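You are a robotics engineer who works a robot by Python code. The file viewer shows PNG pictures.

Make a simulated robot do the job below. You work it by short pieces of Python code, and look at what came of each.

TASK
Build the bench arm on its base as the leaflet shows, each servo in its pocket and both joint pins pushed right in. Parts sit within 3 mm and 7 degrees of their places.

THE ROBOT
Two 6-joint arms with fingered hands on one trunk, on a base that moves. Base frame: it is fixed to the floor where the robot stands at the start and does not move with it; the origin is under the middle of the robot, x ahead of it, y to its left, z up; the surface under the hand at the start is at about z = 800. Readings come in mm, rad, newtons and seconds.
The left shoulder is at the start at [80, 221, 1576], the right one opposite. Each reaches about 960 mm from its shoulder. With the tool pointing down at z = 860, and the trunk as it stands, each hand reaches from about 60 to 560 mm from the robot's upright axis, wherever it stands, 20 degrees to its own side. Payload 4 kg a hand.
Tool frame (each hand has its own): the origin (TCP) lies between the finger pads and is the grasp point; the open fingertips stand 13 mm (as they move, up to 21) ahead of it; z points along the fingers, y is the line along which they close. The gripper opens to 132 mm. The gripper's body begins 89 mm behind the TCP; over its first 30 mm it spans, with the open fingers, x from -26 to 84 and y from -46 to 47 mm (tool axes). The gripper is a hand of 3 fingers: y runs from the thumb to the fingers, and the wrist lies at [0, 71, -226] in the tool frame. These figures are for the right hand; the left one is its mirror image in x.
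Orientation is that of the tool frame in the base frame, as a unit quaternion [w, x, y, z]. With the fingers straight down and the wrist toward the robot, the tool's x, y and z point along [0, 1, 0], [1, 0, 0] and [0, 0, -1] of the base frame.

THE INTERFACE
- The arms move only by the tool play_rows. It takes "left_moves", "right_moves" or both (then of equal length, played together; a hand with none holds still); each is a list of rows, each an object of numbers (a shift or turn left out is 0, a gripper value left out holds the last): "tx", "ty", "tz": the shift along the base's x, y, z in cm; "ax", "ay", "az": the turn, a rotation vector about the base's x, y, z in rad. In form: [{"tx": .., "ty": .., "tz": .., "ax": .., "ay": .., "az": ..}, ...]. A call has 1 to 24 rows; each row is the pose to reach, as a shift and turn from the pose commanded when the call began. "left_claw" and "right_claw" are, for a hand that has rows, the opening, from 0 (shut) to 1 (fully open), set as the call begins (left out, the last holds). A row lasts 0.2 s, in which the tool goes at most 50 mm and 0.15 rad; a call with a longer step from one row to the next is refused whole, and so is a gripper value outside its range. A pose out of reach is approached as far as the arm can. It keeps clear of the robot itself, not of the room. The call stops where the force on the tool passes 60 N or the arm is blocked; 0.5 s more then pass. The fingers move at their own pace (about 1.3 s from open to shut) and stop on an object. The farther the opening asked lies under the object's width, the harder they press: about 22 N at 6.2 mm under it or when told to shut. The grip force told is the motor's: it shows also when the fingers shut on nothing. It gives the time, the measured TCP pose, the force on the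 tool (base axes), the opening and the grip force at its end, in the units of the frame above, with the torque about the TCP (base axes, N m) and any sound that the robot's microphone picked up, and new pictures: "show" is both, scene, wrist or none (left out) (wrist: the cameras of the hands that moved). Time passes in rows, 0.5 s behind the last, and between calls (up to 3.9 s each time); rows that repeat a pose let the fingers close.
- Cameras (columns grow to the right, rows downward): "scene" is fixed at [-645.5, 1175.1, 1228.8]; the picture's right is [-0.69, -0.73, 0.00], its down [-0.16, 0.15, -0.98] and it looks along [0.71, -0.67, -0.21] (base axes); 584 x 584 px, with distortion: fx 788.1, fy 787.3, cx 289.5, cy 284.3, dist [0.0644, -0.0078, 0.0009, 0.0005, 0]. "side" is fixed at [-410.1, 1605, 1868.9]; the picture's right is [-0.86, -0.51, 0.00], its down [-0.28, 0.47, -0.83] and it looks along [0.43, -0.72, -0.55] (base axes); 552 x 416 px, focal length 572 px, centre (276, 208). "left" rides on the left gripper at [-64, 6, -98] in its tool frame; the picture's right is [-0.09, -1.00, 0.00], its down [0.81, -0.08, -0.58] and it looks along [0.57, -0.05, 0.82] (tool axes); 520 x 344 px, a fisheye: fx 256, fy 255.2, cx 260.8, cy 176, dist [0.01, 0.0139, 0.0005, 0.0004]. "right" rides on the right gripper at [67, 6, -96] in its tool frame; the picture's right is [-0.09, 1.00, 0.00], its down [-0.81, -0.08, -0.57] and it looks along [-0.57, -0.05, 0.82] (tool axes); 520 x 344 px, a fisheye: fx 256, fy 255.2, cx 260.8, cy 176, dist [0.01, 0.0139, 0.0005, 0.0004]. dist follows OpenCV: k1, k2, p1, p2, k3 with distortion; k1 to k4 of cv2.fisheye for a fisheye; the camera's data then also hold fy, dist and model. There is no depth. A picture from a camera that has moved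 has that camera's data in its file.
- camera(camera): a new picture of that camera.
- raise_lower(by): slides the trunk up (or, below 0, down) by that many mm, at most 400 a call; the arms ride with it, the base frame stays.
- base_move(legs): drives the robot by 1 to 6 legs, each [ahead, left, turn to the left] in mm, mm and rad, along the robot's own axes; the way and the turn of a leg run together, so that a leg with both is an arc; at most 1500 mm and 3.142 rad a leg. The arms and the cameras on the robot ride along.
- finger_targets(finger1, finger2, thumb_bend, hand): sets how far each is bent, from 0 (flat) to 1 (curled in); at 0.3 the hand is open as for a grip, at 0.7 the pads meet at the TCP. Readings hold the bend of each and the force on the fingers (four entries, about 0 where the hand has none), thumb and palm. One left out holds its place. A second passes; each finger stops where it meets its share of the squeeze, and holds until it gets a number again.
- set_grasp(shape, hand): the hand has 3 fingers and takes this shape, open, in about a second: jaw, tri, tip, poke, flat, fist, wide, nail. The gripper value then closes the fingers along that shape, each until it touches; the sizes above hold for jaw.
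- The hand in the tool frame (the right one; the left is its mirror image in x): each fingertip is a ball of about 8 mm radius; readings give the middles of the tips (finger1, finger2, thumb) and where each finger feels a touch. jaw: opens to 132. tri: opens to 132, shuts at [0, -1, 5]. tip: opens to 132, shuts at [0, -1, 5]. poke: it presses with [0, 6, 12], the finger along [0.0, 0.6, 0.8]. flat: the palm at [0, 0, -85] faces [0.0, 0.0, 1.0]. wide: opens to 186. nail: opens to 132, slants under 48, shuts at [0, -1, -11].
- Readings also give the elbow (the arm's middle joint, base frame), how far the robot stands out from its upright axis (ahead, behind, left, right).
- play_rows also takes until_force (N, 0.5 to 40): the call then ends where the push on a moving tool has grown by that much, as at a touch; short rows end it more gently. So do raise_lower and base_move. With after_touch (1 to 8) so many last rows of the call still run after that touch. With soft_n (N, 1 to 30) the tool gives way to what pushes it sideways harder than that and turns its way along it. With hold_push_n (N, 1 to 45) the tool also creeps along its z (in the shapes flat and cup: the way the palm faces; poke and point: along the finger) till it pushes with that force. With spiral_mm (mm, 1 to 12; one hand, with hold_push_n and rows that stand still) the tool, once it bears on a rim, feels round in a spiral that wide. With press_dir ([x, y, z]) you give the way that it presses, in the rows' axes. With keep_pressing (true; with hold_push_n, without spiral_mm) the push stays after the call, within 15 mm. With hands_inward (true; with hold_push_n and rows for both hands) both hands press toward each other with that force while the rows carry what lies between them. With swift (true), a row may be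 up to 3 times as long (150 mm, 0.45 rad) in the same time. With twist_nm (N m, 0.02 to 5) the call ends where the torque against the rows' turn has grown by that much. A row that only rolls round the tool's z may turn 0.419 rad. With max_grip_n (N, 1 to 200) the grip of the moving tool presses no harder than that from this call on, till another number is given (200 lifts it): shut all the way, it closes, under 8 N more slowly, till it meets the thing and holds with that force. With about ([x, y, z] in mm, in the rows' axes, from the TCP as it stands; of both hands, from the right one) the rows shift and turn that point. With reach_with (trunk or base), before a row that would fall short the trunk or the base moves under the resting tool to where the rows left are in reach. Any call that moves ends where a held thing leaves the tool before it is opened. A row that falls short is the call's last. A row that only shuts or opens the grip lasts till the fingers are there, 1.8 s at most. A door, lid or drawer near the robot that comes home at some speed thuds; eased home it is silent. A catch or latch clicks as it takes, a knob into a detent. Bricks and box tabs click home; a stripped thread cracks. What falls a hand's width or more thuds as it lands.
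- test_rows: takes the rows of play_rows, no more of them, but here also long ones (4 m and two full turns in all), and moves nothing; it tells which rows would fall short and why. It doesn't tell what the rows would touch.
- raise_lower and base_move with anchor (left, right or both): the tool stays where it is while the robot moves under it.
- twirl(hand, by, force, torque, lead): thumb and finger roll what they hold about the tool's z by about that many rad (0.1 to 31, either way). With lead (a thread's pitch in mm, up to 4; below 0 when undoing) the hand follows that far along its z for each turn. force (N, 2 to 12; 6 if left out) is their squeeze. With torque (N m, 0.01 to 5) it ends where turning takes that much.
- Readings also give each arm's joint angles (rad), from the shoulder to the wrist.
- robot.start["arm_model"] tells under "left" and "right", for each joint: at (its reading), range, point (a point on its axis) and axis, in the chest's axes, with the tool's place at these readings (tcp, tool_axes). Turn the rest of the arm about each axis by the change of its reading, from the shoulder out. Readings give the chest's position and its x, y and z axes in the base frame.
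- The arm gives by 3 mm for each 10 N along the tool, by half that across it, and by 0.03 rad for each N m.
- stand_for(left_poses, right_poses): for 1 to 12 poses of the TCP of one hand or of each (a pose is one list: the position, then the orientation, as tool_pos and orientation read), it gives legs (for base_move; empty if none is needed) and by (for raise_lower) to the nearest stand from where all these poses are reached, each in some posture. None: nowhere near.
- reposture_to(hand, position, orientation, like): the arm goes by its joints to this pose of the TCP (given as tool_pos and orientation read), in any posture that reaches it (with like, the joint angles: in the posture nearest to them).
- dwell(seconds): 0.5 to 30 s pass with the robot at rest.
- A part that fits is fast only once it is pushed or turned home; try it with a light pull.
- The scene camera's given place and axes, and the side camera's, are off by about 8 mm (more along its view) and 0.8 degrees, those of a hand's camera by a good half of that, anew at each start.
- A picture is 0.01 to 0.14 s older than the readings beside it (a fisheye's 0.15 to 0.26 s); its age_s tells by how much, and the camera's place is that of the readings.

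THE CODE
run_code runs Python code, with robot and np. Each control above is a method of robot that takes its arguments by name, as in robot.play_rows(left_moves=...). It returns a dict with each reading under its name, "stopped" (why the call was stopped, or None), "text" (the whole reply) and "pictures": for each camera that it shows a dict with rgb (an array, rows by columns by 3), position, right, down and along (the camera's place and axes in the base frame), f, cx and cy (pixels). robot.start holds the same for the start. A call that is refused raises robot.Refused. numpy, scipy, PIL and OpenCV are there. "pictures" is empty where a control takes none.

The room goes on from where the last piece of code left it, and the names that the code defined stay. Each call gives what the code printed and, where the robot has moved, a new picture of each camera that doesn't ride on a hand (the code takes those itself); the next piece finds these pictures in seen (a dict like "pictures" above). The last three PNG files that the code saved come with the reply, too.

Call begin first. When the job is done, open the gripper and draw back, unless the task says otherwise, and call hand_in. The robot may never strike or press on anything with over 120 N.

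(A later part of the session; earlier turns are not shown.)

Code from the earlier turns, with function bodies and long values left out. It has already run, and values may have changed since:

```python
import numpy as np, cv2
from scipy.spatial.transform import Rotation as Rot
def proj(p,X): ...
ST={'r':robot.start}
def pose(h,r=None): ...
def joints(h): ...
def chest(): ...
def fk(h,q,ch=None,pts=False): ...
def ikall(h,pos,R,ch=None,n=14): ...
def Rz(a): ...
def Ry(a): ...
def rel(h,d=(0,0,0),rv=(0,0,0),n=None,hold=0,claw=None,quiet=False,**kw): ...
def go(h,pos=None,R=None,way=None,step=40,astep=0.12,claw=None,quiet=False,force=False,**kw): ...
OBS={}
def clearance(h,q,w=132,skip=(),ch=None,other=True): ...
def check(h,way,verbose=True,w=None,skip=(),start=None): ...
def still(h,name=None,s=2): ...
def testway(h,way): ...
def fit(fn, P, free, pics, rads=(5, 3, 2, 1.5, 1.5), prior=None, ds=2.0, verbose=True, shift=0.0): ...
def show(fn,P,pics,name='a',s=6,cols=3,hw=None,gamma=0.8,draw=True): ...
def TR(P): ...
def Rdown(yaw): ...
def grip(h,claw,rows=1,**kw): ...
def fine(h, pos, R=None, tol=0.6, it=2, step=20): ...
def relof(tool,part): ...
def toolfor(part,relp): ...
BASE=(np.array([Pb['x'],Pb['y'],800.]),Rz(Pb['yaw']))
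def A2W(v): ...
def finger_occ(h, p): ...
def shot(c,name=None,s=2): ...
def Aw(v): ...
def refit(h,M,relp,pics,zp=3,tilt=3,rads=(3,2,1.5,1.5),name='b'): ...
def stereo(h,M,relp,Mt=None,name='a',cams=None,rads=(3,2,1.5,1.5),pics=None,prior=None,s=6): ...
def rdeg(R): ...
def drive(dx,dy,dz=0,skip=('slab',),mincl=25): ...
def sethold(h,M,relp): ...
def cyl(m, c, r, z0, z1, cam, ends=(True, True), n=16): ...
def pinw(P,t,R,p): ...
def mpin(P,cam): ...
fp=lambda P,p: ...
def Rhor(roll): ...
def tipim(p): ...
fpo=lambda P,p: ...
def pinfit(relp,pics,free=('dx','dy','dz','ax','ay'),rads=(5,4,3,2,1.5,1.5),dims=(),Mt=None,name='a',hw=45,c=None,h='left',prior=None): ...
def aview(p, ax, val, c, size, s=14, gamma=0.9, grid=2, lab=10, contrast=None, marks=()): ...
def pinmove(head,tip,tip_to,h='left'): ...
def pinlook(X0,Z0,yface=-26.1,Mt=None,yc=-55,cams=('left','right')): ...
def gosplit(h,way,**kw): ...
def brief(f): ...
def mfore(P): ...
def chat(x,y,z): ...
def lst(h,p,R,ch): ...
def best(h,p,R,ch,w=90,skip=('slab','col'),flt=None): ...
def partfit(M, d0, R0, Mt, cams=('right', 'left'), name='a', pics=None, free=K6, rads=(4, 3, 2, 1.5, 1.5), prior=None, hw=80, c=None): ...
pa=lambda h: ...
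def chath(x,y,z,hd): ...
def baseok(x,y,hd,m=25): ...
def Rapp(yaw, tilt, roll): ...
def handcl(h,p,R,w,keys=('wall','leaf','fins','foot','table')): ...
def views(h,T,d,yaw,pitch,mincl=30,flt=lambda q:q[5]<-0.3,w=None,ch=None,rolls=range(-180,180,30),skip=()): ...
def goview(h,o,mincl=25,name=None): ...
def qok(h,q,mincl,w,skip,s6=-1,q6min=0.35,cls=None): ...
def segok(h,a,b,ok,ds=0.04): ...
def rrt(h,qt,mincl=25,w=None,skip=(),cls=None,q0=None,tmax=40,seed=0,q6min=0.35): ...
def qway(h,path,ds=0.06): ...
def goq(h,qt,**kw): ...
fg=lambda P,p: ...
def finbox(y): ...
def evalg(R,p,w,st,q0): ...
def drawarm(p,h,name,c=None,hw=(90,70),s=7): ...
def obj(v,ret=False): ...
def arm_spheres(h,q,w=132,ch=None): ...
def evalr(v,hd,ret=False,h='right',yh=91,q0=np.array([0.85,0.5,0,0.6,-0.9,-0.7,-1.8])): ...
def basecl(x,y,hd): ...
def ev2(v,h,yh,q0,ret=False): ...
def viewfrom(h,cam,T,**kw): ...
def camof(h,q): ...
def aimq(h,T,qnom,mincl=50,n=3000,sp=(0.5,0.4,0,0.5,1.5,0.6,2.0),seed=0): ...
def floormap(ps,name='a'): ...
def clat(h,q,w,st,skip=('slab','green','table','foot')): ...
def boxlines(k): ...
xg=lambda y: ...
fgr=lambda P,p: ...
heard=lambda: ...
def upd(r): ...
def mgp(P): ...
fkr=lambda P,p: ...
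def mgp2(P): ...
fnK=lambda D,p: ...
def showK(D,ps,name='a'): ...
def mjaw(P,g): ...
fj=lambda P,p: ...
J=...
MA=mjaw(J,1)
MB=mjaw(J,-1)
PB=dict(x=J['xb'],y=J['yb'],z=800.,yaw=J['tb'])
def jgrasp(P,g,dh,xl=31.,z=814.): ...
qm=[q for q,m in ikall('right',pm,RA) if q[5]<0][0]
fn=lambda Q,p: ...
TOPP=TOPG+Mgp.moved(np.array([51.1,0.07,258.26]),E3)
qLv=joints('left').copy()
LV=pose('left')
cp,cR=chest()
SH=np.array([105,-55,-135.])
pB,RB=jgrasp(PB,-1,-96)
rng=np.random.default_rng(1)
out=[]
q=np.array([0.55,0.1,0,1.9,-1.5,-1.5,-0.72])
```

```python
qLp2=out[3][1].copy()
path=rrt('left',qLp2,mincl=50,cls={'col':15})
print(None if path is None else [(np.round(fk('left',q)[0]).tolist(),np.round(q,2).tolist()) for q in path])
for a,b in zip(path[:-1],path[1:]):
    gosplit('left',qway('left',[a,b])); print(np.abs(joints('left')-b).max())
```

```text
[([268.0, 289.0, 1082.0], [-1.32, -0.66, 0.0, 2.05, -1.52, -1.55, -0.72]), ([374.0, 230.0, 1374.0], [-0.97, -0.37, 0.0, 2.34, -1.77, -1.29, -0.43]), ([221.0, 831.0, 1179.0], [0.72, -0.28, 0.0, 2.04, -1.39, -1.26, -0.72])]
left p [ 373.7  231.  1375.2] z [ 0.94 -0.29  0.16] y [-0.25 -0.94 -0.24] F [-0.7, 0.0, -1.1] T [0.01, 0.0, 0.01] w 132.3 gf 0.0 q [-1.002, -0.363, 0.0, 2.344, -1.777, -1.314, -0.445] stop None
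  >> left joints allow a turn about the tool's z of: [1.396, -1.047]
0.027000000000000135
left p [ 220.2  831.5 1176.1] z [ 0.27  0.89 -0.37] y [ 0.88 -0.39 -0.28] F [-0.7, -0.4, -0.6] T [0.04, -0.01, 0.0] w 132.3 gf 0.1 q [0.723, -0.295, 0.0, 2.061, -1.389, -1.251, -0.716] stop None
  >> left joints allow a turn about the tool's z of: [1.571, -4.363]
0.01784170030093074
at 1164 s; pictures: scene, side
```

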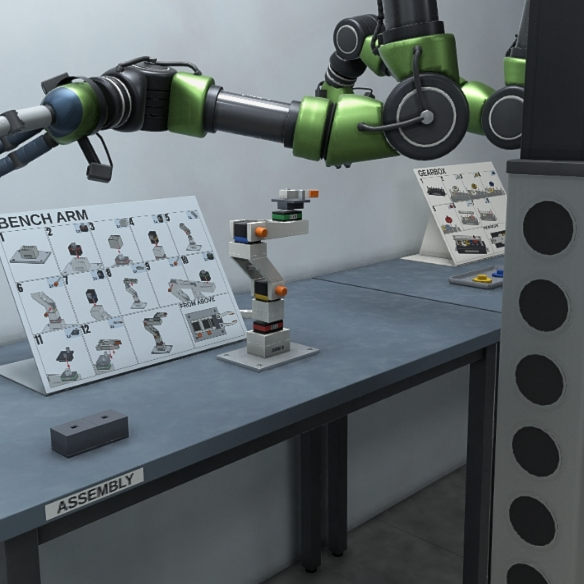

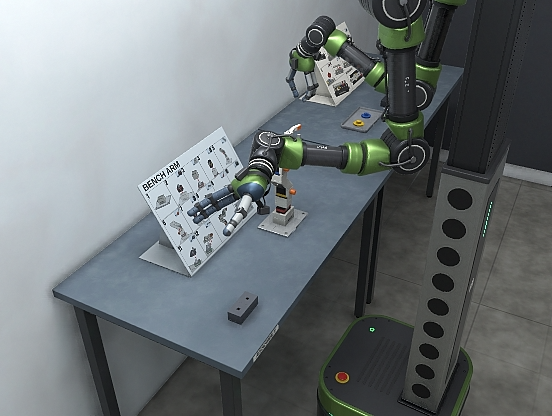

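```python
drive(*SH,mincl=50)
pm=pB+[-30,-90,130]
s=[(q,m) for q,m in ikall('right',pm,RB) if q[5]<0]; print(s)
qm=s[0][0]; print({k:round(v) for k,v in clearance('right',qm,27).items() if v<100})
path=rrt('right',qm,mincl=55,cls={'col':15,'slab':40})
print(None if path is None else [(np.round(fk('right',q)[0]).tolist(),np.round(q,2).tolist()) for q in path])
```

```text
{}
[45.0, 148.9, -0.003] [44.3, 150.4, 1449.0] None [-701.0, 139.0]
left p [ 324.8  775.  1043.1] z [ 0.27  0.89 -0.38] y [ 0.88 -0.38 -0.28] F [1.3, 0.8, -0.1] T [-0.01, -0.01, 0.0] w 132.3 gf 0.1 q [0.721, -0.293, 0.0, 2.063, -1.389, -1.257, -0.719] stop None
right p [544.7 -25.  995.6] z [ 0.01 -0.01 -1.  ] y [-0.98  0.17 -0.01] F [-0.6, 0.2, 0.2] T [0.02, 0.0, 0.03] w 27.2 gf 0.0 q [-0.168, 0.017, 0.0, 2.107, -0.22, -1.454, -2.854] stop None
[]
Traceback (most recent call last):
  File "code266", line 4, in <module>
    qm=s[0][0]; print({k:round(v) for k,v in clearance('right',qm,27).items() if v<100})
       ~^^^
IndexError: list index out of range
at 1168 s; pictures: scene, side
```

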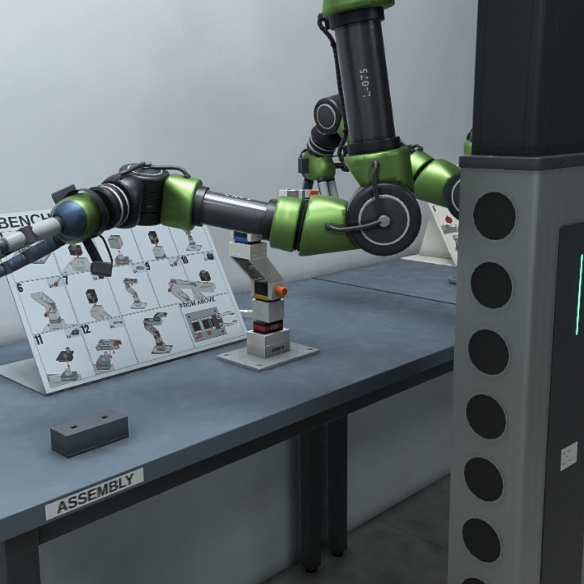

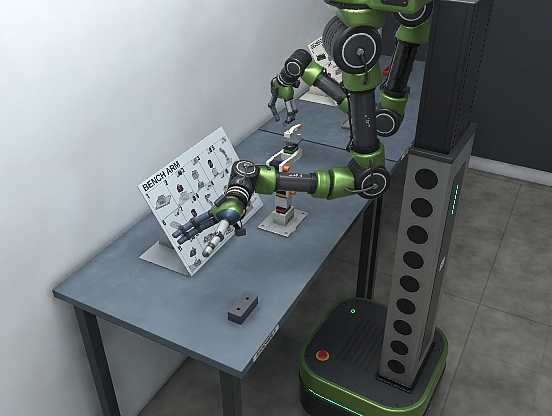

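```python
for off in ([0,-60,80],[0,-40,90],[0,0,90],[0,0,0]):
    s=[(q,m) for q,m in ikall('right',pB+off,RB) if q[5]<0]
    for q,m in s[:1]: print(off,np.round(q,2),round(m,2),{k:round(v) for k,v in clearance('right',q,27).items() if v<100})
pm=pB+[0,-50,85]
qm=[q for q,m in ikall('right',pm,RB) if q[5]<0][0]
path=rrt('right',qm,mincl=55,cls={'col':15,'slab':25})
print(None if path is None else [(np.round(fk('right',q)[0]).tolist(),np.round(q,2).tolist()) for q in path])
```

```text
[0, -60, 80] [-0.18  0.48  0.    1.15  0.67 -1.89  1.29] 0.12 {'table': 80, 'wall': 75, 'jaws': 68, 'slab': 28}
[0, -40, 90] [-0.22  0.49  0.    1.16  0.68 -1.88  1.33] 0.13 {'leaf': 97, 'table': 90, 'wall': 74, 'jaws': 76, 'slab': 38, 'jawA': 98}
[0, 0, 90] [-0.29  0.53  0.    1.11  0.68 -1.82  1.37] 0.19 {'leaf': 58, 'table': 90, 'wall': 73, 'jaws': 76, 'slab': 38, 'jawA': 77}
[0, 0, 0] [-0.29  0.6   0.    0.71  0.66 -1.57  1.17] 0.44 {'leaf': 73, 'table': 0, 'wall': 73, 'jaws': -3, 'slab': -34, 'foot': 58, 'jawA': 75}
[([541.0, -27.0, 997.0], [-0.17, 0.02, 0.0, 2.11, -0.22, -1.45, -2.85]), ([622.0, 96.0, 899.0], [-0.2, 0.49, 0.0, 1.16, 0.67, -1.88, 1.31])]
at 1168 s; pictures: none, as the robot has not moved
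```

```python
for a,b in zip(path[:-1],path[1:]):
    gosplit('right',qway('right',[a,b])); print(np.abs(joints('right')-b).max())
go('right',pB+[0,0,70],RB,claw=0.3)
b1=still('right','a')
fnB=lambda Q,p: MB.moved(*TR(Q))+finger_occ('right',p)
PB2=fit(fnB,dict(PB),['x','y','yaw'],[b1],rads=(10,8,6,4,3,2,1.5))
show(fnB,PB2,[b1],'b',cols=1,s=6)
```

```text
right p [677.3 138.9 976. ] z [ 0.55  0.63 -0.56] y [0.51 0.28 0.81] F [-0.1, 0.5, 0.9] T [0.0, -0.01, -0.03] w 27.2 gf 0.0 q [-0.185, 0.272, 0.0, 1.588, 0.288, -1.705, -0.475] stop None
  >> right joints allow a turn about the tool's z of: [3.491, -2.269]
right p [623.5  95.4 898.9] z [ 0. -0. -1.] y [ 0.56 -0.83  0.  ] F [-1.1, -0.4, -0.5] T [-0.04, 0.0, 0.0] w 27.2 gf 0.0 q [-0.199, 0.473, 0.0, 1.192, 0.67, -1.892, 1.318] stop None
  >> right joints allow a turn about the tool's z of: [1.745, -0.175]
0.03273417794291067
right p [621.6 146.4 882.9] z [ 0. -0. -1.] y [ 0.56 -0.83  0.  ] F [0.8, -0.2, -0.1] T [-0.01, 0.02, -0.01] w 40.3 gf 0.0 q [-0.29, 0.511, 0.0, 1.082, 0.672, -1.78, 1.346] stop None
  >> right joints allow a turn about the tool's z of: [1.571, -0.524]
x=596.31(0.2) y=128.49(0.1) yaw=40.11(0.2) | n 191 med 0.15
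at 1185 s; pictures: scene, side, a.png, b.png
```

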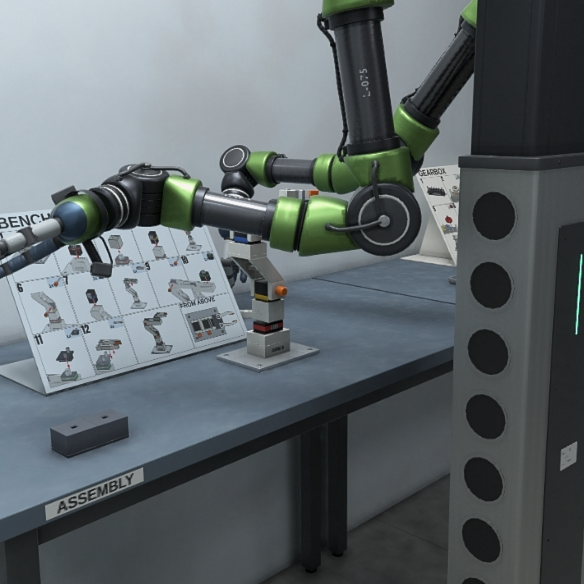

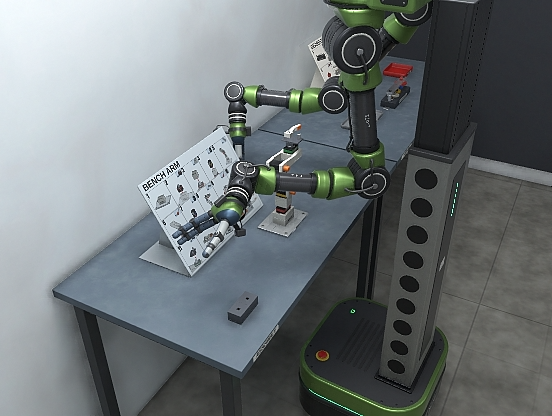

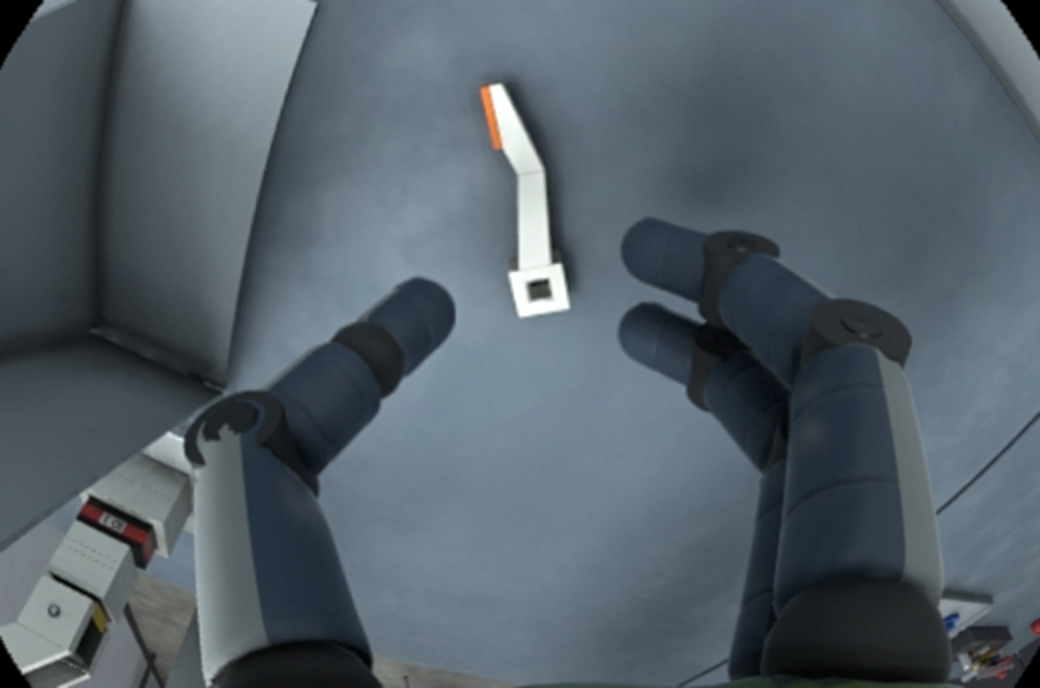

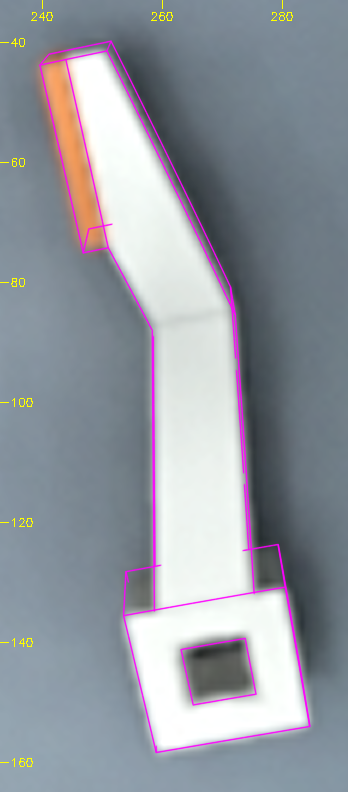

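```python
pB,RB=jgrasp(PB2,-1,-96,xl=30.5,z=815.)
go('right',pB+[0,0,14],RB,step=20,claw=0.22)
b1=fine('right',pB+[0,0,8],RB,it=1)
Q=fit(fnB,dict(PB2),['x','y','yaw'],[b1],rads=(6,4,3,2,1.5))
rl=relof(b1['tool'],TR(Q)); print('part in tool',rl[0])
want=relof((pB+[0,0,8],RB),TR(PB2)); print('wanted',want[0])
dv=b1['tool'][1]@(rl[0]-want[0]); dv[2]=0; print(dv)
rel('right',dv,n=1)
r=rel('right',(0,0,-12),n=12,until_force=2.5)
b0=still('right')
Q=fit(fnB,dict(Q),['x','y','z','yaw'],[b0],rads=(6,4,3,2,1.5))
rel0=relof(b0['tool'],TR(Q)); print('part in tool',rel0[0],ST['r']['right_fingertips'],ST['r']['right_finger forces'])
show(fnB,Q,[b0],'a',cols=1,s=5)
```

```text
right p [621.7 143.7 829. ] z [-0.  0. -1.] y [ 0.57 -0.82 -0.  ] F [-0.3, -0.6, -0.2] T [0.0, 0.02, -0.01] w 28.9 gf 0.1 q [-0.284, 0.555, 0.0, 0.85, 0.661, -1.646, 1.22] stop None
  >> right joints allow a turn about the tool's z of: [1.571, -0.698]
fine right [621.31 145.53 822.56] err [0.35 0.22 0.44] [0.01 0.36 0.04] F [0.5, -0.3, 0.4]
x=596.07(0.1) y=128.29(0.1) yaw=40.09(0.1) | n 170 med 0.27
part in tool [-30.67   0.06  22.4 ]
wanted [-30.66   0.06  23.  ]
[-0.02  0.    0.  ]
right p [620.9 145.6 822.5] z [ 0.01 -0.   -1.  ] y [ 0.56 -0.83  0.  ] F [-0.4, 0.3, -0.1] T [-0.01, 0.0, -0.03] w 29.0 gf 0.2 q [-0.286, 0.55, 0.0, 0.841, 0.66, -1.62, 1.213] stop None
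  >> right joints allow a turn about the tool's z of: [1.571, -0.698]
right p [621.4 145.5 814.7] z [ 0.01 -0.   -1.  ] y [ 0.56 -0.83  0.  ] F [0.6, 0.1, 1.4] T [0.04, 0.0, 0.01] w 28.2 gf 0.1 q [-0.286, 0.562, 0.0, 0.794, 0.658, -1.593, 1.192] stop stopped in row 11 (right hand): the force on the tool changed by as much as was asked; the commanded pose now lies on the row's line, as far along as the tool got
  >> right joints allow a turn about the tool's z of: [1.571, -0.524]
  >> stopped in row 11 (right hand): the force on the tool changed by as much as was asked; the commanded pose now lies on the row's line, as far along as the tool got
x=595.87(0.2) y=127.29(0.2) z=799.64(0.4) yaw=40.10(0.1) | n 175 med 0.25
part in tool [-31.37  -0.15  15.37] [[11.7, 22.6, 5.3], [-11.7, 22.4, 5.4], [0.9, -23.2, 4.2]] [0.0, 0.0, 0.1, 0.1, 1.2, 0.0]
at 1193 s; pictures: scene, side, a.png
```

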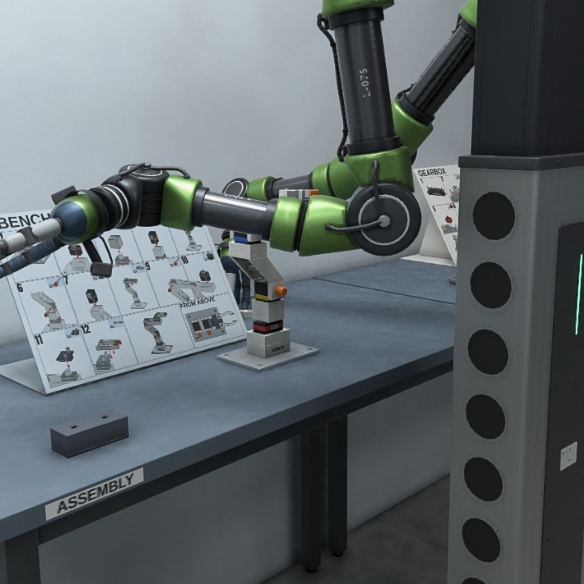

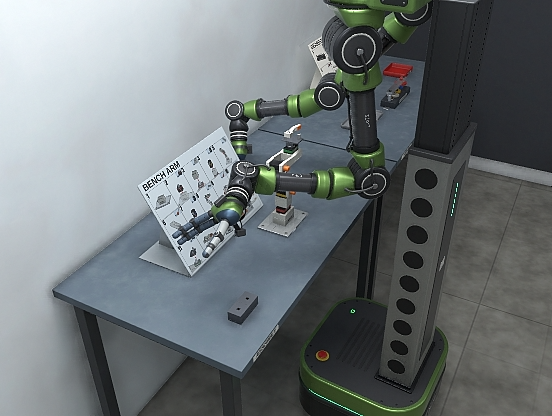

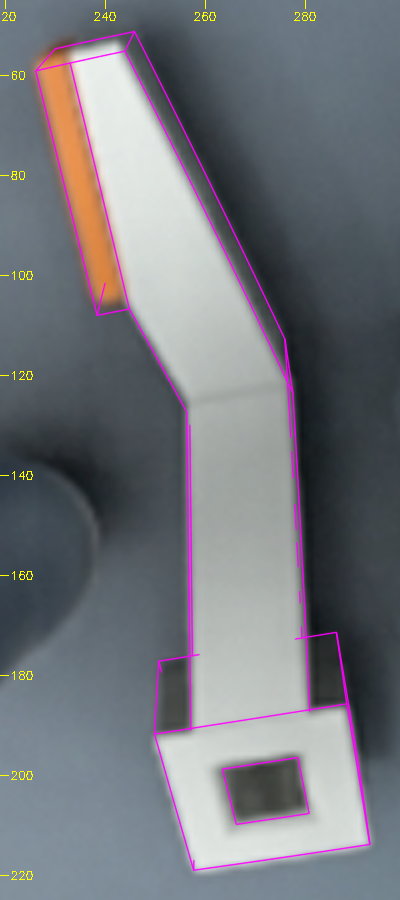

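```python
grip('right',0,9,max_grip_n=3)
r=rel('right',(0,0,-3),n=6,until_force=5)
grip('right',0,6,max_grip_n=14)
print(ST['r']['right_touch'])
rel('right',(0,0,25),n=5)
c=still('right')
relB=refit('right',MB,(rel0[0]+[0,1,-0.7],rel0[1]),[c],zp=3,tilt=10,rads=(8,6,5,4,3,2,1.5,1.5),name='b')
relB=refit('right',MB,relB,[c],zp=3,tilt=10,rads=(3,2,1.5,1.5),name='b')
print(relB[0],rdeg(rel0[1].T@relB[1]))
tips=np.array(ST['r']['right_fingertips']); print((tips-relB[0])@relB[1],ST['r']['right_touch'],tips)
```

```text
right p [621.5 145.3 815.4] z [ 0.01 -0.   -1.  ] y [ 0.56 -0.83  0.  ] F [-1.1, 0.1, 1.0] T [0.01, 0.01, 0.01] w 5.8 gf 2.7 q [-0.286, 0.559, 0.0, 0.801, 0.658, -1.595, 1.194] stop None
  tips [[12.4, 10.6, 5.9], [-12.2, 11.5, 5.1], [0.3, -13.3, 3.3]] ff [2.2, 1.6, 0.0, 0.0, 3.9, 0.0]
  >> right joints allow a turn about the tool's z of: [1.571, -0.524]
right p [622.  145.6 815.3] z [ 0.01 -0.   -1.  ] y [ 0.56 -0.83  0.  ] F [-1.3, -0.2, 0.1] T [-0.01, 0.03, -0.05] w 6.4 gf 2.9 q [-0.288, 0.56, 0.0, 0.799, 0.658, -1.595, 1.196] stop stopped in row 5 (right hand): the force on the tool changed by as much as was asked; the commanded pose now lies on the row's line, as far along as the tool got
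  >> right joints allow a turn about the tool's z of: [1.571, -0.524]
  >> stopped in row 5 (right hand): the force on the tool changed by as much as was asked; the commanded pose now lies on the row's line, as far along as the tool got
right p [621.8 145.5 815.3] z [ 0.01 -0.   -1.  ] y [ 0.56 -0.83  0.  ] F [0.0, -0.5, 0.0] T [0.01, -0.01, 0.02] w 6.9 gf 14.1 q [-0.288, 0.56, 0.0, 0.799, 0.658, -1.593, 1.194] stop None
  tips [[12.2, 10.5, 4.1], [-12.1, 9.8, 5.0], [0.0, -12.0, 3.6]] ff [6.4, 6.1, 0.0, 0.0, 12.4, 0.0]
  >> right joints allow a turn about the tool's z of: [1.571, -0.524]
[[11.6, 3.9, 5.1], [-12.3, 5.3, 5.1], [0.3, -5.8, 4.0]]
right p [620.9 145.5 838. ] z [-0. -0. -1.] y [ 0.56 -0.83  0.  ] F [-1.2, -0.3, -0.6] T [0.01, 0.0, -0.01] w 6.9 gf 14.1 q [-0.29, 0.538, 0.0, 0.909, 0.658, -1.669, 1.255] stop None
  >> right joints allow a turn about the tool's z of: [1.571, -1.222]
dx=-0.58(0.3) dy=1.78(0.2) dz=-0.77(0.4) ax=6.56(0.7) ay=3.61(1.1) az=1.61(0.2) | n 96 med 0.15
dx=-0.01(0.3) dy=0.01(0.2) dz=-0.02(0.4) ax=0.03(0.7) ay=0.01(1.1) az=-0.00(0.1) | n 96 med 0.15
[-32.14  -0.86  15.45] [6.59 3.62 1.61]
[[ 41.5  -15.56  16.13]
 [ 17.64 -11.84  13.16]
 [ 32.5    8.23  13.18]] [[10.2, 4.1, 5.0], [-11.6, 4.8, 5.0], [0.0, -5.9, 3.8]] [[ 12.2  10.5   4.1]
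 [-12.1   9.8   5. ]
 [  0.  -12.    3.6]]
at 1201 s; pictures: scene, side, b.png
```

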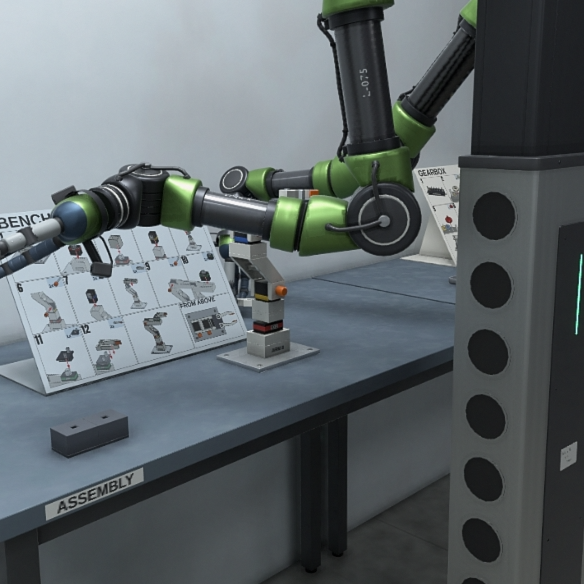

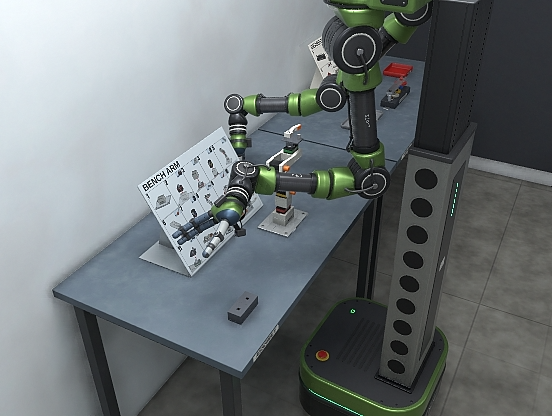

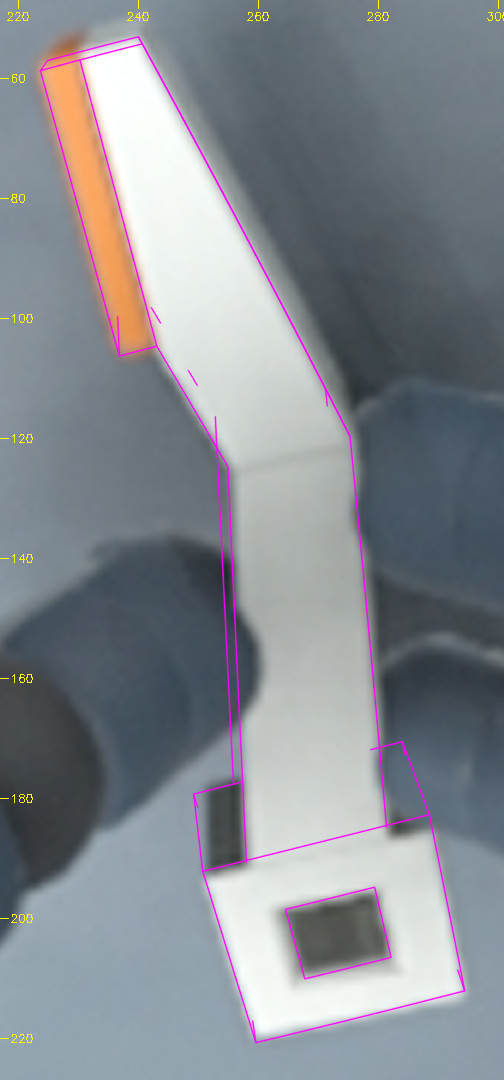

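```python
r0=(rel0[0]+[-0.7,-0.5,0],Rz(-1.6)@rel0[1])
relB=refit('right',MB,r0,[c],zp=1,tilt=1.5,rads=(3,2,1.5,1.5),name='b')
print(relB[0],rdeg(rel0[1].T@relB[1]))
sethold('right',MB,relB)
if 'jaws' in OBS: del OBS['jaws']
go('right',pB+[0,-50,85],RB,step=20)
cp,cR=chest()
atB=np.array([68.3,-18.1,312.])
tpB=toolfor((A2W(atB),BASE[1]),relB); print(tpB)
ch0=chath(-60.7,205.7,1583,0)
for q,m in ikall('right',*tpB,ch0): print(np.round(q,2),m)
```

```text
dx=0.17(0.3) dy=-1.00(0.3) dz=-0.21(0.4) ax=0.68(1.3) ay=0.39(1.2) az=0.96(0.3) | n 62 med 0.27
[-31.77   0.32  15.59] [0.67 0.4  2.56]
right p [621.6  95.8 901.3] z [ 0.01  0.   -1.  ] y [ 0.56 -0.83  0.  ] F [0.0, 0.5, -0.4] T [-0.01, -0.03, 0.02] w 6.9 gf 14.2 q [-0.199, 0.464, 0.0, 1.213, 0.675, -1.899, 1.325] stop None
  >> right joints allow a turn about the tool's z of: [1.745, -0.175]
(array([ 342.5 ,  184.65, 1128.05]), array([[-0.11, -0.99, -0.01],
       [-0.99,  0.11, -0.01],
       [ 0.01,  0.01, -1.  ]]))
[-0.68 -0.04  0.    2.16  2.67  1.61  0.64] 0.19632338442706176
[-0.69 -0.04  0.    2.16 -0.48 -1.61 -2.5 ] 0.40037044484903306
at 1202 s; pictures: scene, side, b.png
```

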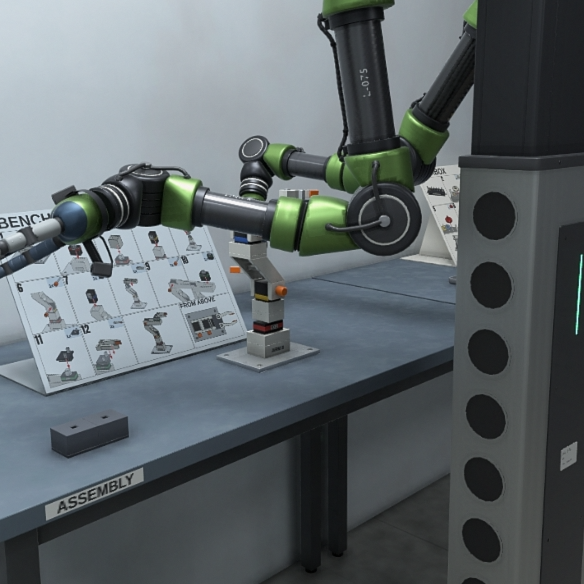

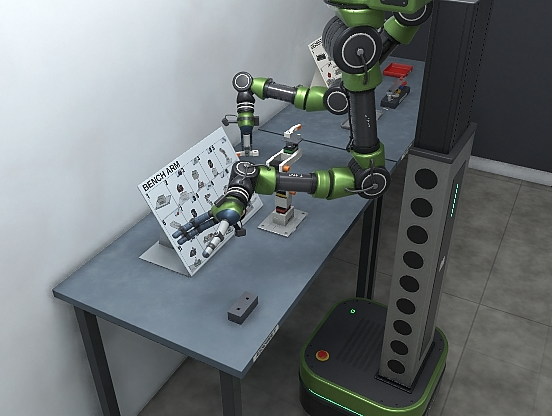

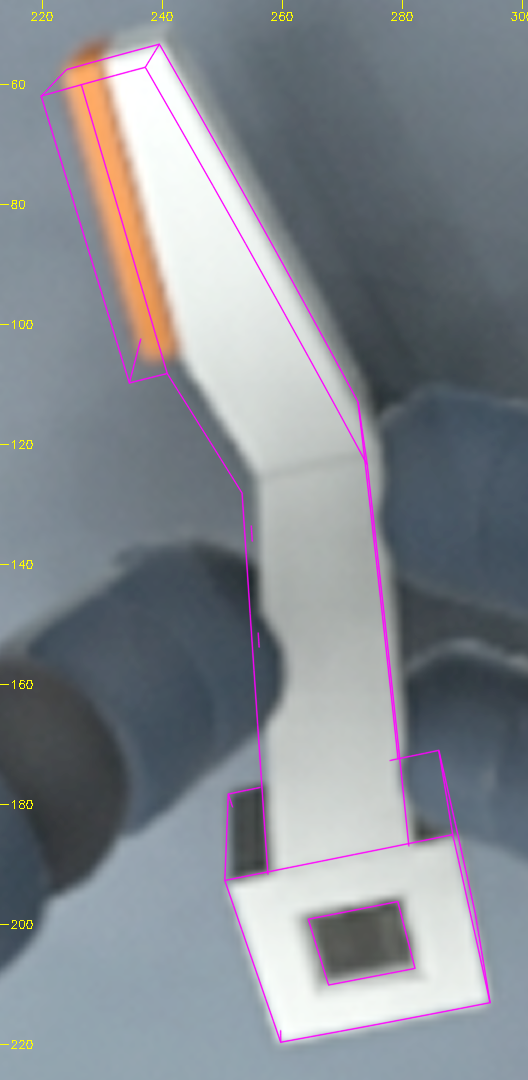

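```python
from scipy.optimize import least_squares
h_=J['hs'];H=J['H'];H2=J['H2']
X=np.array([[h_,h_,H],[-h_,h_,H],[-h_,-h_,H],[h_,-h_,H],[J['bx'],-J['bo'],H2],[J['bx'],-J['bi'],H2],[J['L'],-J['py'],H2],[J['L'],-J['to'],H2],[J['L'],-J['to'],0],[J['bx'],-J['bo'],0]])
U=np.array([[250.8,192.3],[259.5,220.7],[294.3,212.3],[288.7,184.7],[275.3,120.3],[255.7,125.7],[224,58.7],[240.3,54.3],[242.8,51.7],[275.7,112.8]])
t,R=c['tool']
def res(v):
    Rr=rel0[1]@Rot.from_rotvec(v[3:],degrees=True).as_matrix()
    W=(X@Rr.T+rel0[0]+v[:3])@R.T+t
    return (proj(c,W)-U).ravel()
o=least_squares(res,np.zeros(6)); print(o.x,np.round(o.fun,1))
r0=(rel0[0]+o.x[:3],rel0[1]@Rot.from_rotvec(o.x[3:],degrees=True).as_matrix())
relB=refit('right',MB,r0,[c],zp=2,tilt=2,rads=(1.5,1.5,1.2),name='b')
print(relB[0],rdeg(rel0[1].T@relB[1]))
```

```text
[-0.31  0.64 -0.44  0.9   2.71  1.62] [-0.  -0.6  0.  -0.7  0.5  1.4  0.3 -0.2  0.7  0.8 -0.6 -0.2 -0.3 -0.   0.6  0.   0.1  0.3 -1.4 -0.8]
dx=-0.08(0.3) dy=0.06(0.2) dz=-0.42(0.4) ax=-0.30(0.8) ay=0.16(0.9) az=-0.05(0.2) | n 93 med 0.16
[-31.79   0.44  15.34] [0.6  2.87 1.58]
at 1202 s; pictures: b.png
```

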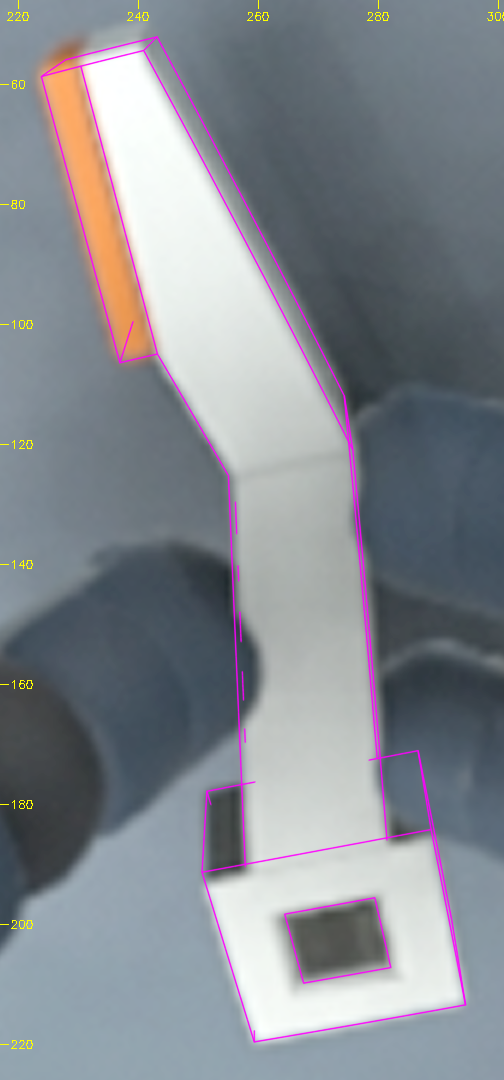

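```python
sethold('right',MB,relB)
p0,R0=pose('right')
way=[(np.array([600,20,900.]),Rdown(-30)),(np.array([570,-40,900.]),Rdown(10)),(np.array([550,-50,910.]),Rdown(90)),(np.array([540,-40,960.]),Rdown(160))]
for k in range(1,5): print(check('right',way[:k],True,w=8,skip=('slab',))[0])
print(testway('right',way))
```

```text
check right err 46.1 margin 0.0 q [-0.12  0.41  0.    1.22  0.48 -2.01  0.84] {'table': 51}
46.1464336818741
check right err 88.9 margin 0.0 q [-0.08  0.2   0.    1.47 -0.08 -2.01 -0.14] {'table': 22}
88.90330463108417
check right err 88.9 margin 0.0 q [-0.22  0.17  0.    1.66 -0.73 -1.9  -1.57] {'table': 22}
88.90330463108417
check right err 88.9 margin 0.0 q [-0.16 -0.01  0.    2.02 -0.33 -1.39 -2.68] {'table': 22}
88.90330463108417
(False, 'right hand would fall short: row 1, 2, 3, 4, 5, 6, 7, 8, 9 (row 1: joint 5 at its end (1 is at the shoulder); short by 53.0 mm and 0.314 rad; another posture of the arm reaches the last pose; with reach_with the robot looks for a place from which the rows are in reach)\nright fingertips at the last pose, as now bent (base frame): [[526.0, -48.0, 955.0], [534.0, -26.0, 955.0], [551.0, -45.0, 956.0]]')
at 1202 s; pictures: scene, side
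```

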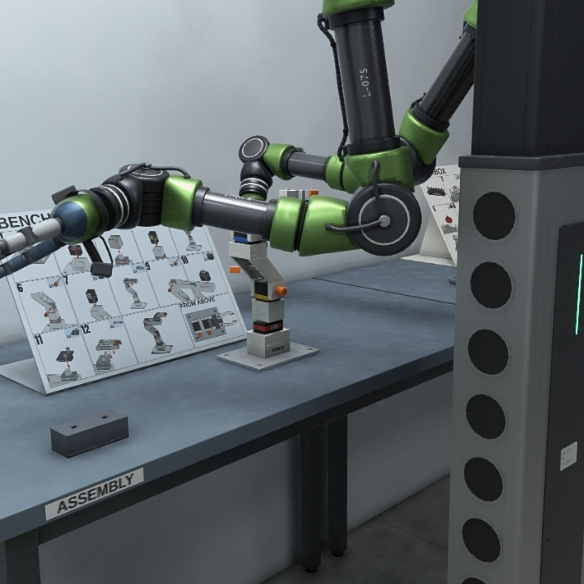

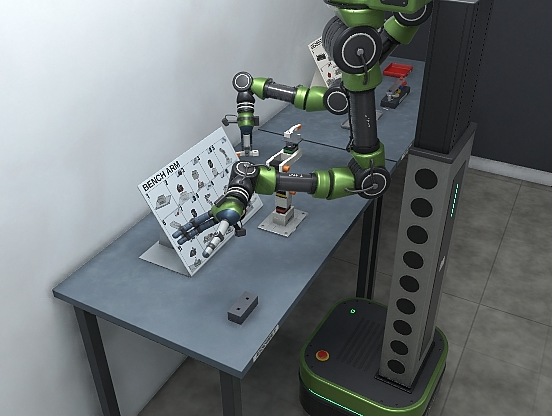

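```python
qt=np.array([-0.17,0.02,0,2.1,-0.22,-1.45,-2.75])
path=rrt('right',qt,mincl=55,cls={'col':15,'slab':12})
print(None if path is None else [(np.round(fk('right',q)[0]).tolist(),np.round(q,2).tolist()) for q in path])
if len(path)==2:
    gosplit('right',qway('right',path)); print(np.abs(joints('right')-qt).max())
    c=still('right','a')
```

```text
[([617.0, 93.0, 905.0], [-0.2, 0.46, 0.0, 1.21, 0.68, -1.9, 1.32]), ([544.0, -17.0, 997.0], [-0.17, 0.02, 0.0, 2.1, -0.22, -1.45, -2.75])]
right p [637.1 133.6 996.1] z [ 0.36  0.75 -0.55] y [0.02 0.59 0.81] F [-0.1, -0.6, 0.2] T [-0.02, 0.0, 0.01] w 7.0 gf 14.0 q [-0.178, 0.188, 0.0, 1.759, 0.15, -1.644, -1.072] stop None
  >> right joints allow a turn about the tool's z of: [4.363, -1.745]
right p [543.3 -15.5 997.1] z [ 0.02  0.07 -1.  ] y [-0.97  0.24 -0.01] F [0.4, 0.4, 1.0] T [-0.01, 0.02, 0.0] w 7.0 gf 13.9 q [-0.166, 0.009, 0.0, 2.119, -0.215, -1.45, -2.754] stop None
  >> right joints allow a turn about the tool's z of: [1.047, -0.175]
0.019000000000000128
at 1219 s; pictures: scene, side, a.png
```

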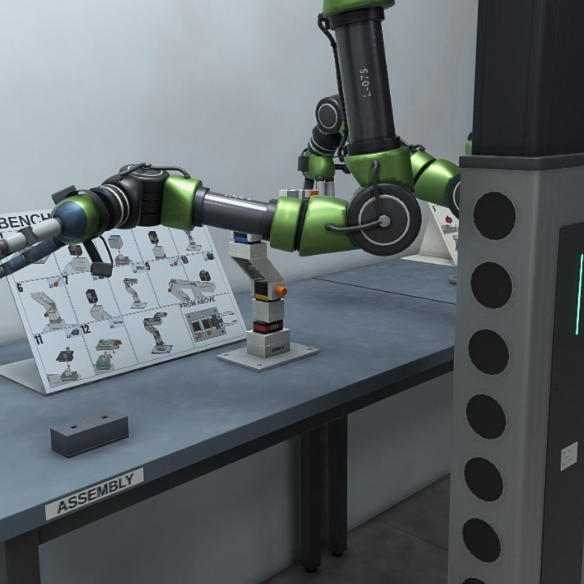

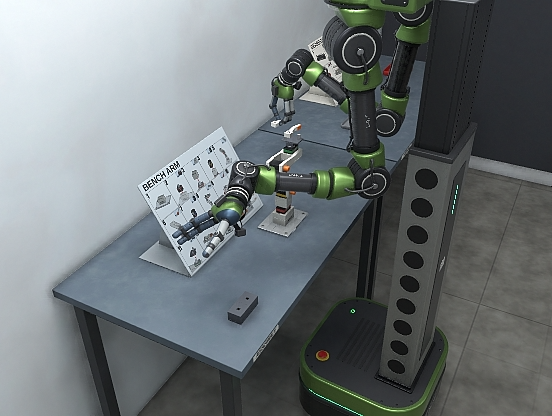

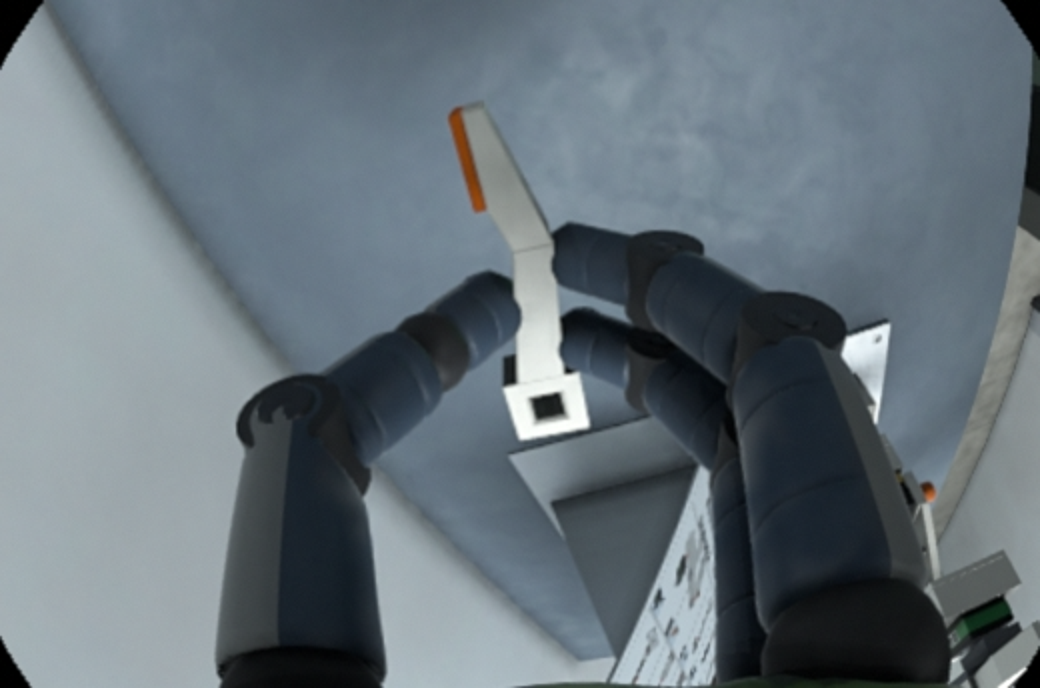

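```python
drive(-108,56,135,mincl=50)
s=[(q,m) for q,m in ikall('left',*LV) if q[5]<0]; print(s)
s.sort(key=lambda o:np.abs(o[0]-qLv).sum()); qv=s[0][0]
print({k:round(v) for k,v in clearance('left',qv,132).items() if v<100})
path=rrt('left',qv,mincl=55,cls={'col':15})
print(None if path is None else [(np.round(fk('left',q)[0]).tolist(),np.round(q,2).tolist()) for q in path])
```

```text
{}
[-68.6, 206.4, -0.003] [-62.8, 205.9, 1583.4] None [-836.0, 4.0]
left p [ 217.9  830.7 1177.4] z [ 0.27  0.89 -0.38] y [ 0.88 -0.39 -0.28] F [0.0, 0.5, 0.4] T [0.0, -0.02, 0.0] w 132.3 gf 0.1 q [0.721, -0.295, 0.0, 2.059, -1.389, -1.255, -0.716] stop None
right p [ 437.1   39.4 1131.5] z [ 0.02  0.07 -1.  ] y [-0.97  0.25 -0.  ] F [-0.3, 0.0, -0.5] T [-0.01, -0.01, 0.01] w 7.1 gf 13.9 q [-0.166, 0.01, 0.0, 2.117, -0.215, -1.452, -2.754] stop None
[(array([-1.28, -0.66,  0.  ,  2.04, -1.52, -1.5 , -0.71]), 0.49653859831057834)]
{'blueA': 71, 'foreA': 66, 'head2': 72, 'greenA': 89, 'gpA': 88}
[([214.0, 830.0, 1178.0], [0.72, -0.3, 0.0, 2.06, -1.39, -1.25, -0.72]), ([328.0, 268.0, 1264.0], [-1.08, -0.57, 0.0, 2.39, -1.61, -1.36, -0.85]), ([272.0, 292.0, 1080.0], [-1.28, -0.66, 0.0, 2.04, -1.52, -1.5, -0.71])]
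at 1223 s; pictures: scene, side
```

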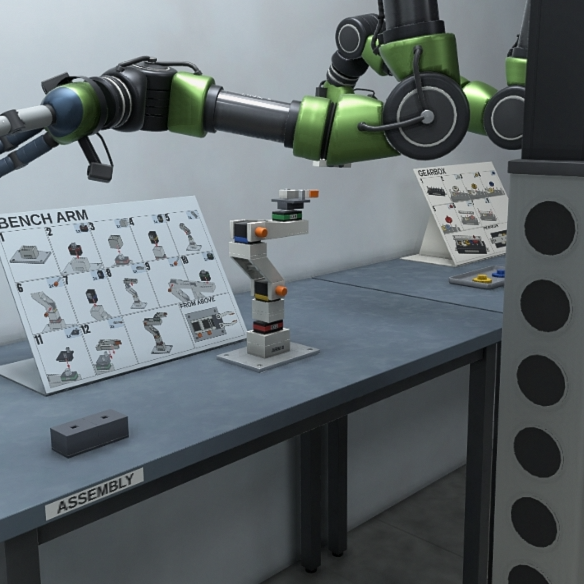

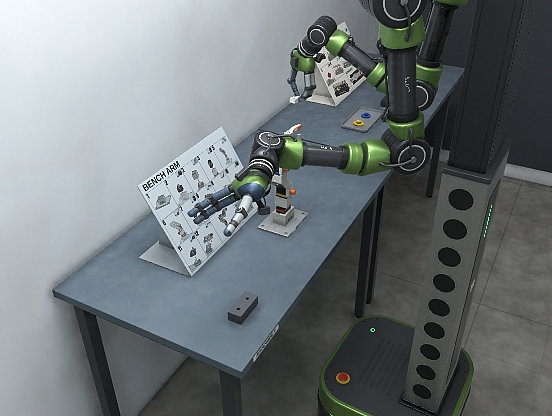

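```python
for a,b in zip(path[:-1],path[1:]):
    gosplit('left',qway('left',[a,b])); print(np.abs(joints('left')-b).max())
TOPA=TOPP+MA.moved(np.array([68.4,17.8,274.6]),Ry(1.5))
relB=(relB[0],relB[1]@Ry(-2.0))
atB=np.array([68.3,-18.1,312.])
tpB=toolfor((A2W(atB),BASE[1]),relB)
p0,R0=pose('right')
way=[(np.array([380,110,1150.]),tpB[1]),(tpB[0]+[0,0,15],tpB[1]),tpB]
print(check('right',way,True,w=8))
```

```text
left p [ 328.2  270.  1263.1] z [ 0.92 -0.27 -0.3 ] y [-0.39 -0.78 -0.49] F [0.5, -0.9, -0.6] T [0.01, 0.01, 0.01] w 132.3 gf 0.0 q [-1.096, -0.567, 0.0, 2.396, -1.613, -1.384, -0.855] stop None
  >> left joints allow a turn about the tool's z of: [1.222, -1.222]
0.02081127374965508
left p [ 269.2  292.6 1081.8] z [ 0.81 -0.23 -0.54] y [-0.55 -0.62 -0.56] F [-0.2, -0.6, 0.2] T [0.03, -0.05, 0.04] w 132.3 gf 0.0 q [-1.319, -0.654, 0.0, 2.046, -1.524, -1.541, -0.714] stop None
  >> left joints allow a turn about the tool's z of: [1.222, -4.538]
0.04377709677169017
check right err 0.0 margin 0.25 q [-0.68 -0.03  0.    2.15 -0.47 -1.59 -2.52] {'greenA': 38, 'gpA': 17, 'jawA': 22}
(1.2874195441451775e-08, 0.2516626603016108, array([-0.68, -0.03,  0.  ,  2.15, -0.47, -1.59, -2.52]))
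at 1232 s; pictures: scene, side
```

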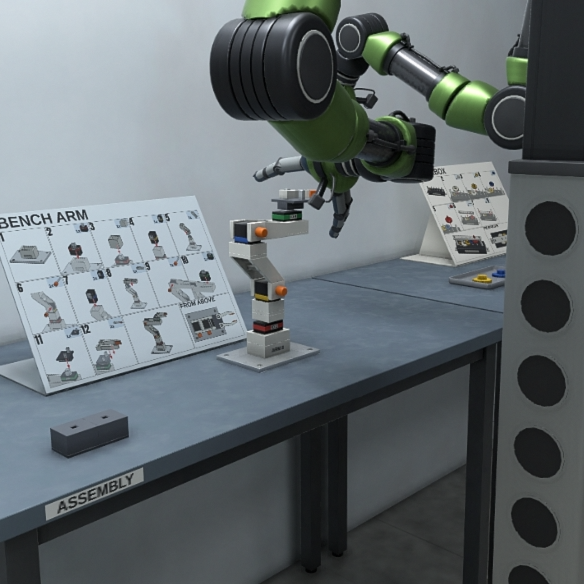

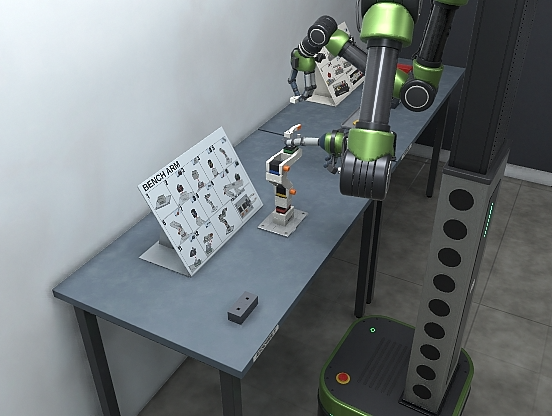

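```python
go('right',way=way,step=20,astep=0.06)
d,Rp,relB=stereo('right',MB,relB,Mt=TOPA); print(rdeg(Rp))
shot('right','b'); shot('left','c')
```

```text
right p [ 344.3  186.6 1128.7] z [-0.01 -0.03 -1.  ] y [-1.    0.09  0.01] F [-0.9, -0.5, -0.2] T [0.01, 0.0, 0.03] w 7.1 gf 13.4 q [-0.679, -0.03, 0.0, 2.155, -0.471, -1.602, -2.531] stop None
  >> right joints allow a turn about the tool's z of: [0.698, -0.349]
reg [array([-1.21,  0.01, -0.22]), array([ 0.25, -1.52,  0.06])] inhand [ 1.34  0.54  1.75  2.08 -1.88 -0.64] | at [ 68.77 -15.34 315.11]
[ 1.96 -2.25 -0.36]
at 1235 s; pictures: scene, side, a.png, b.png, c.png
```

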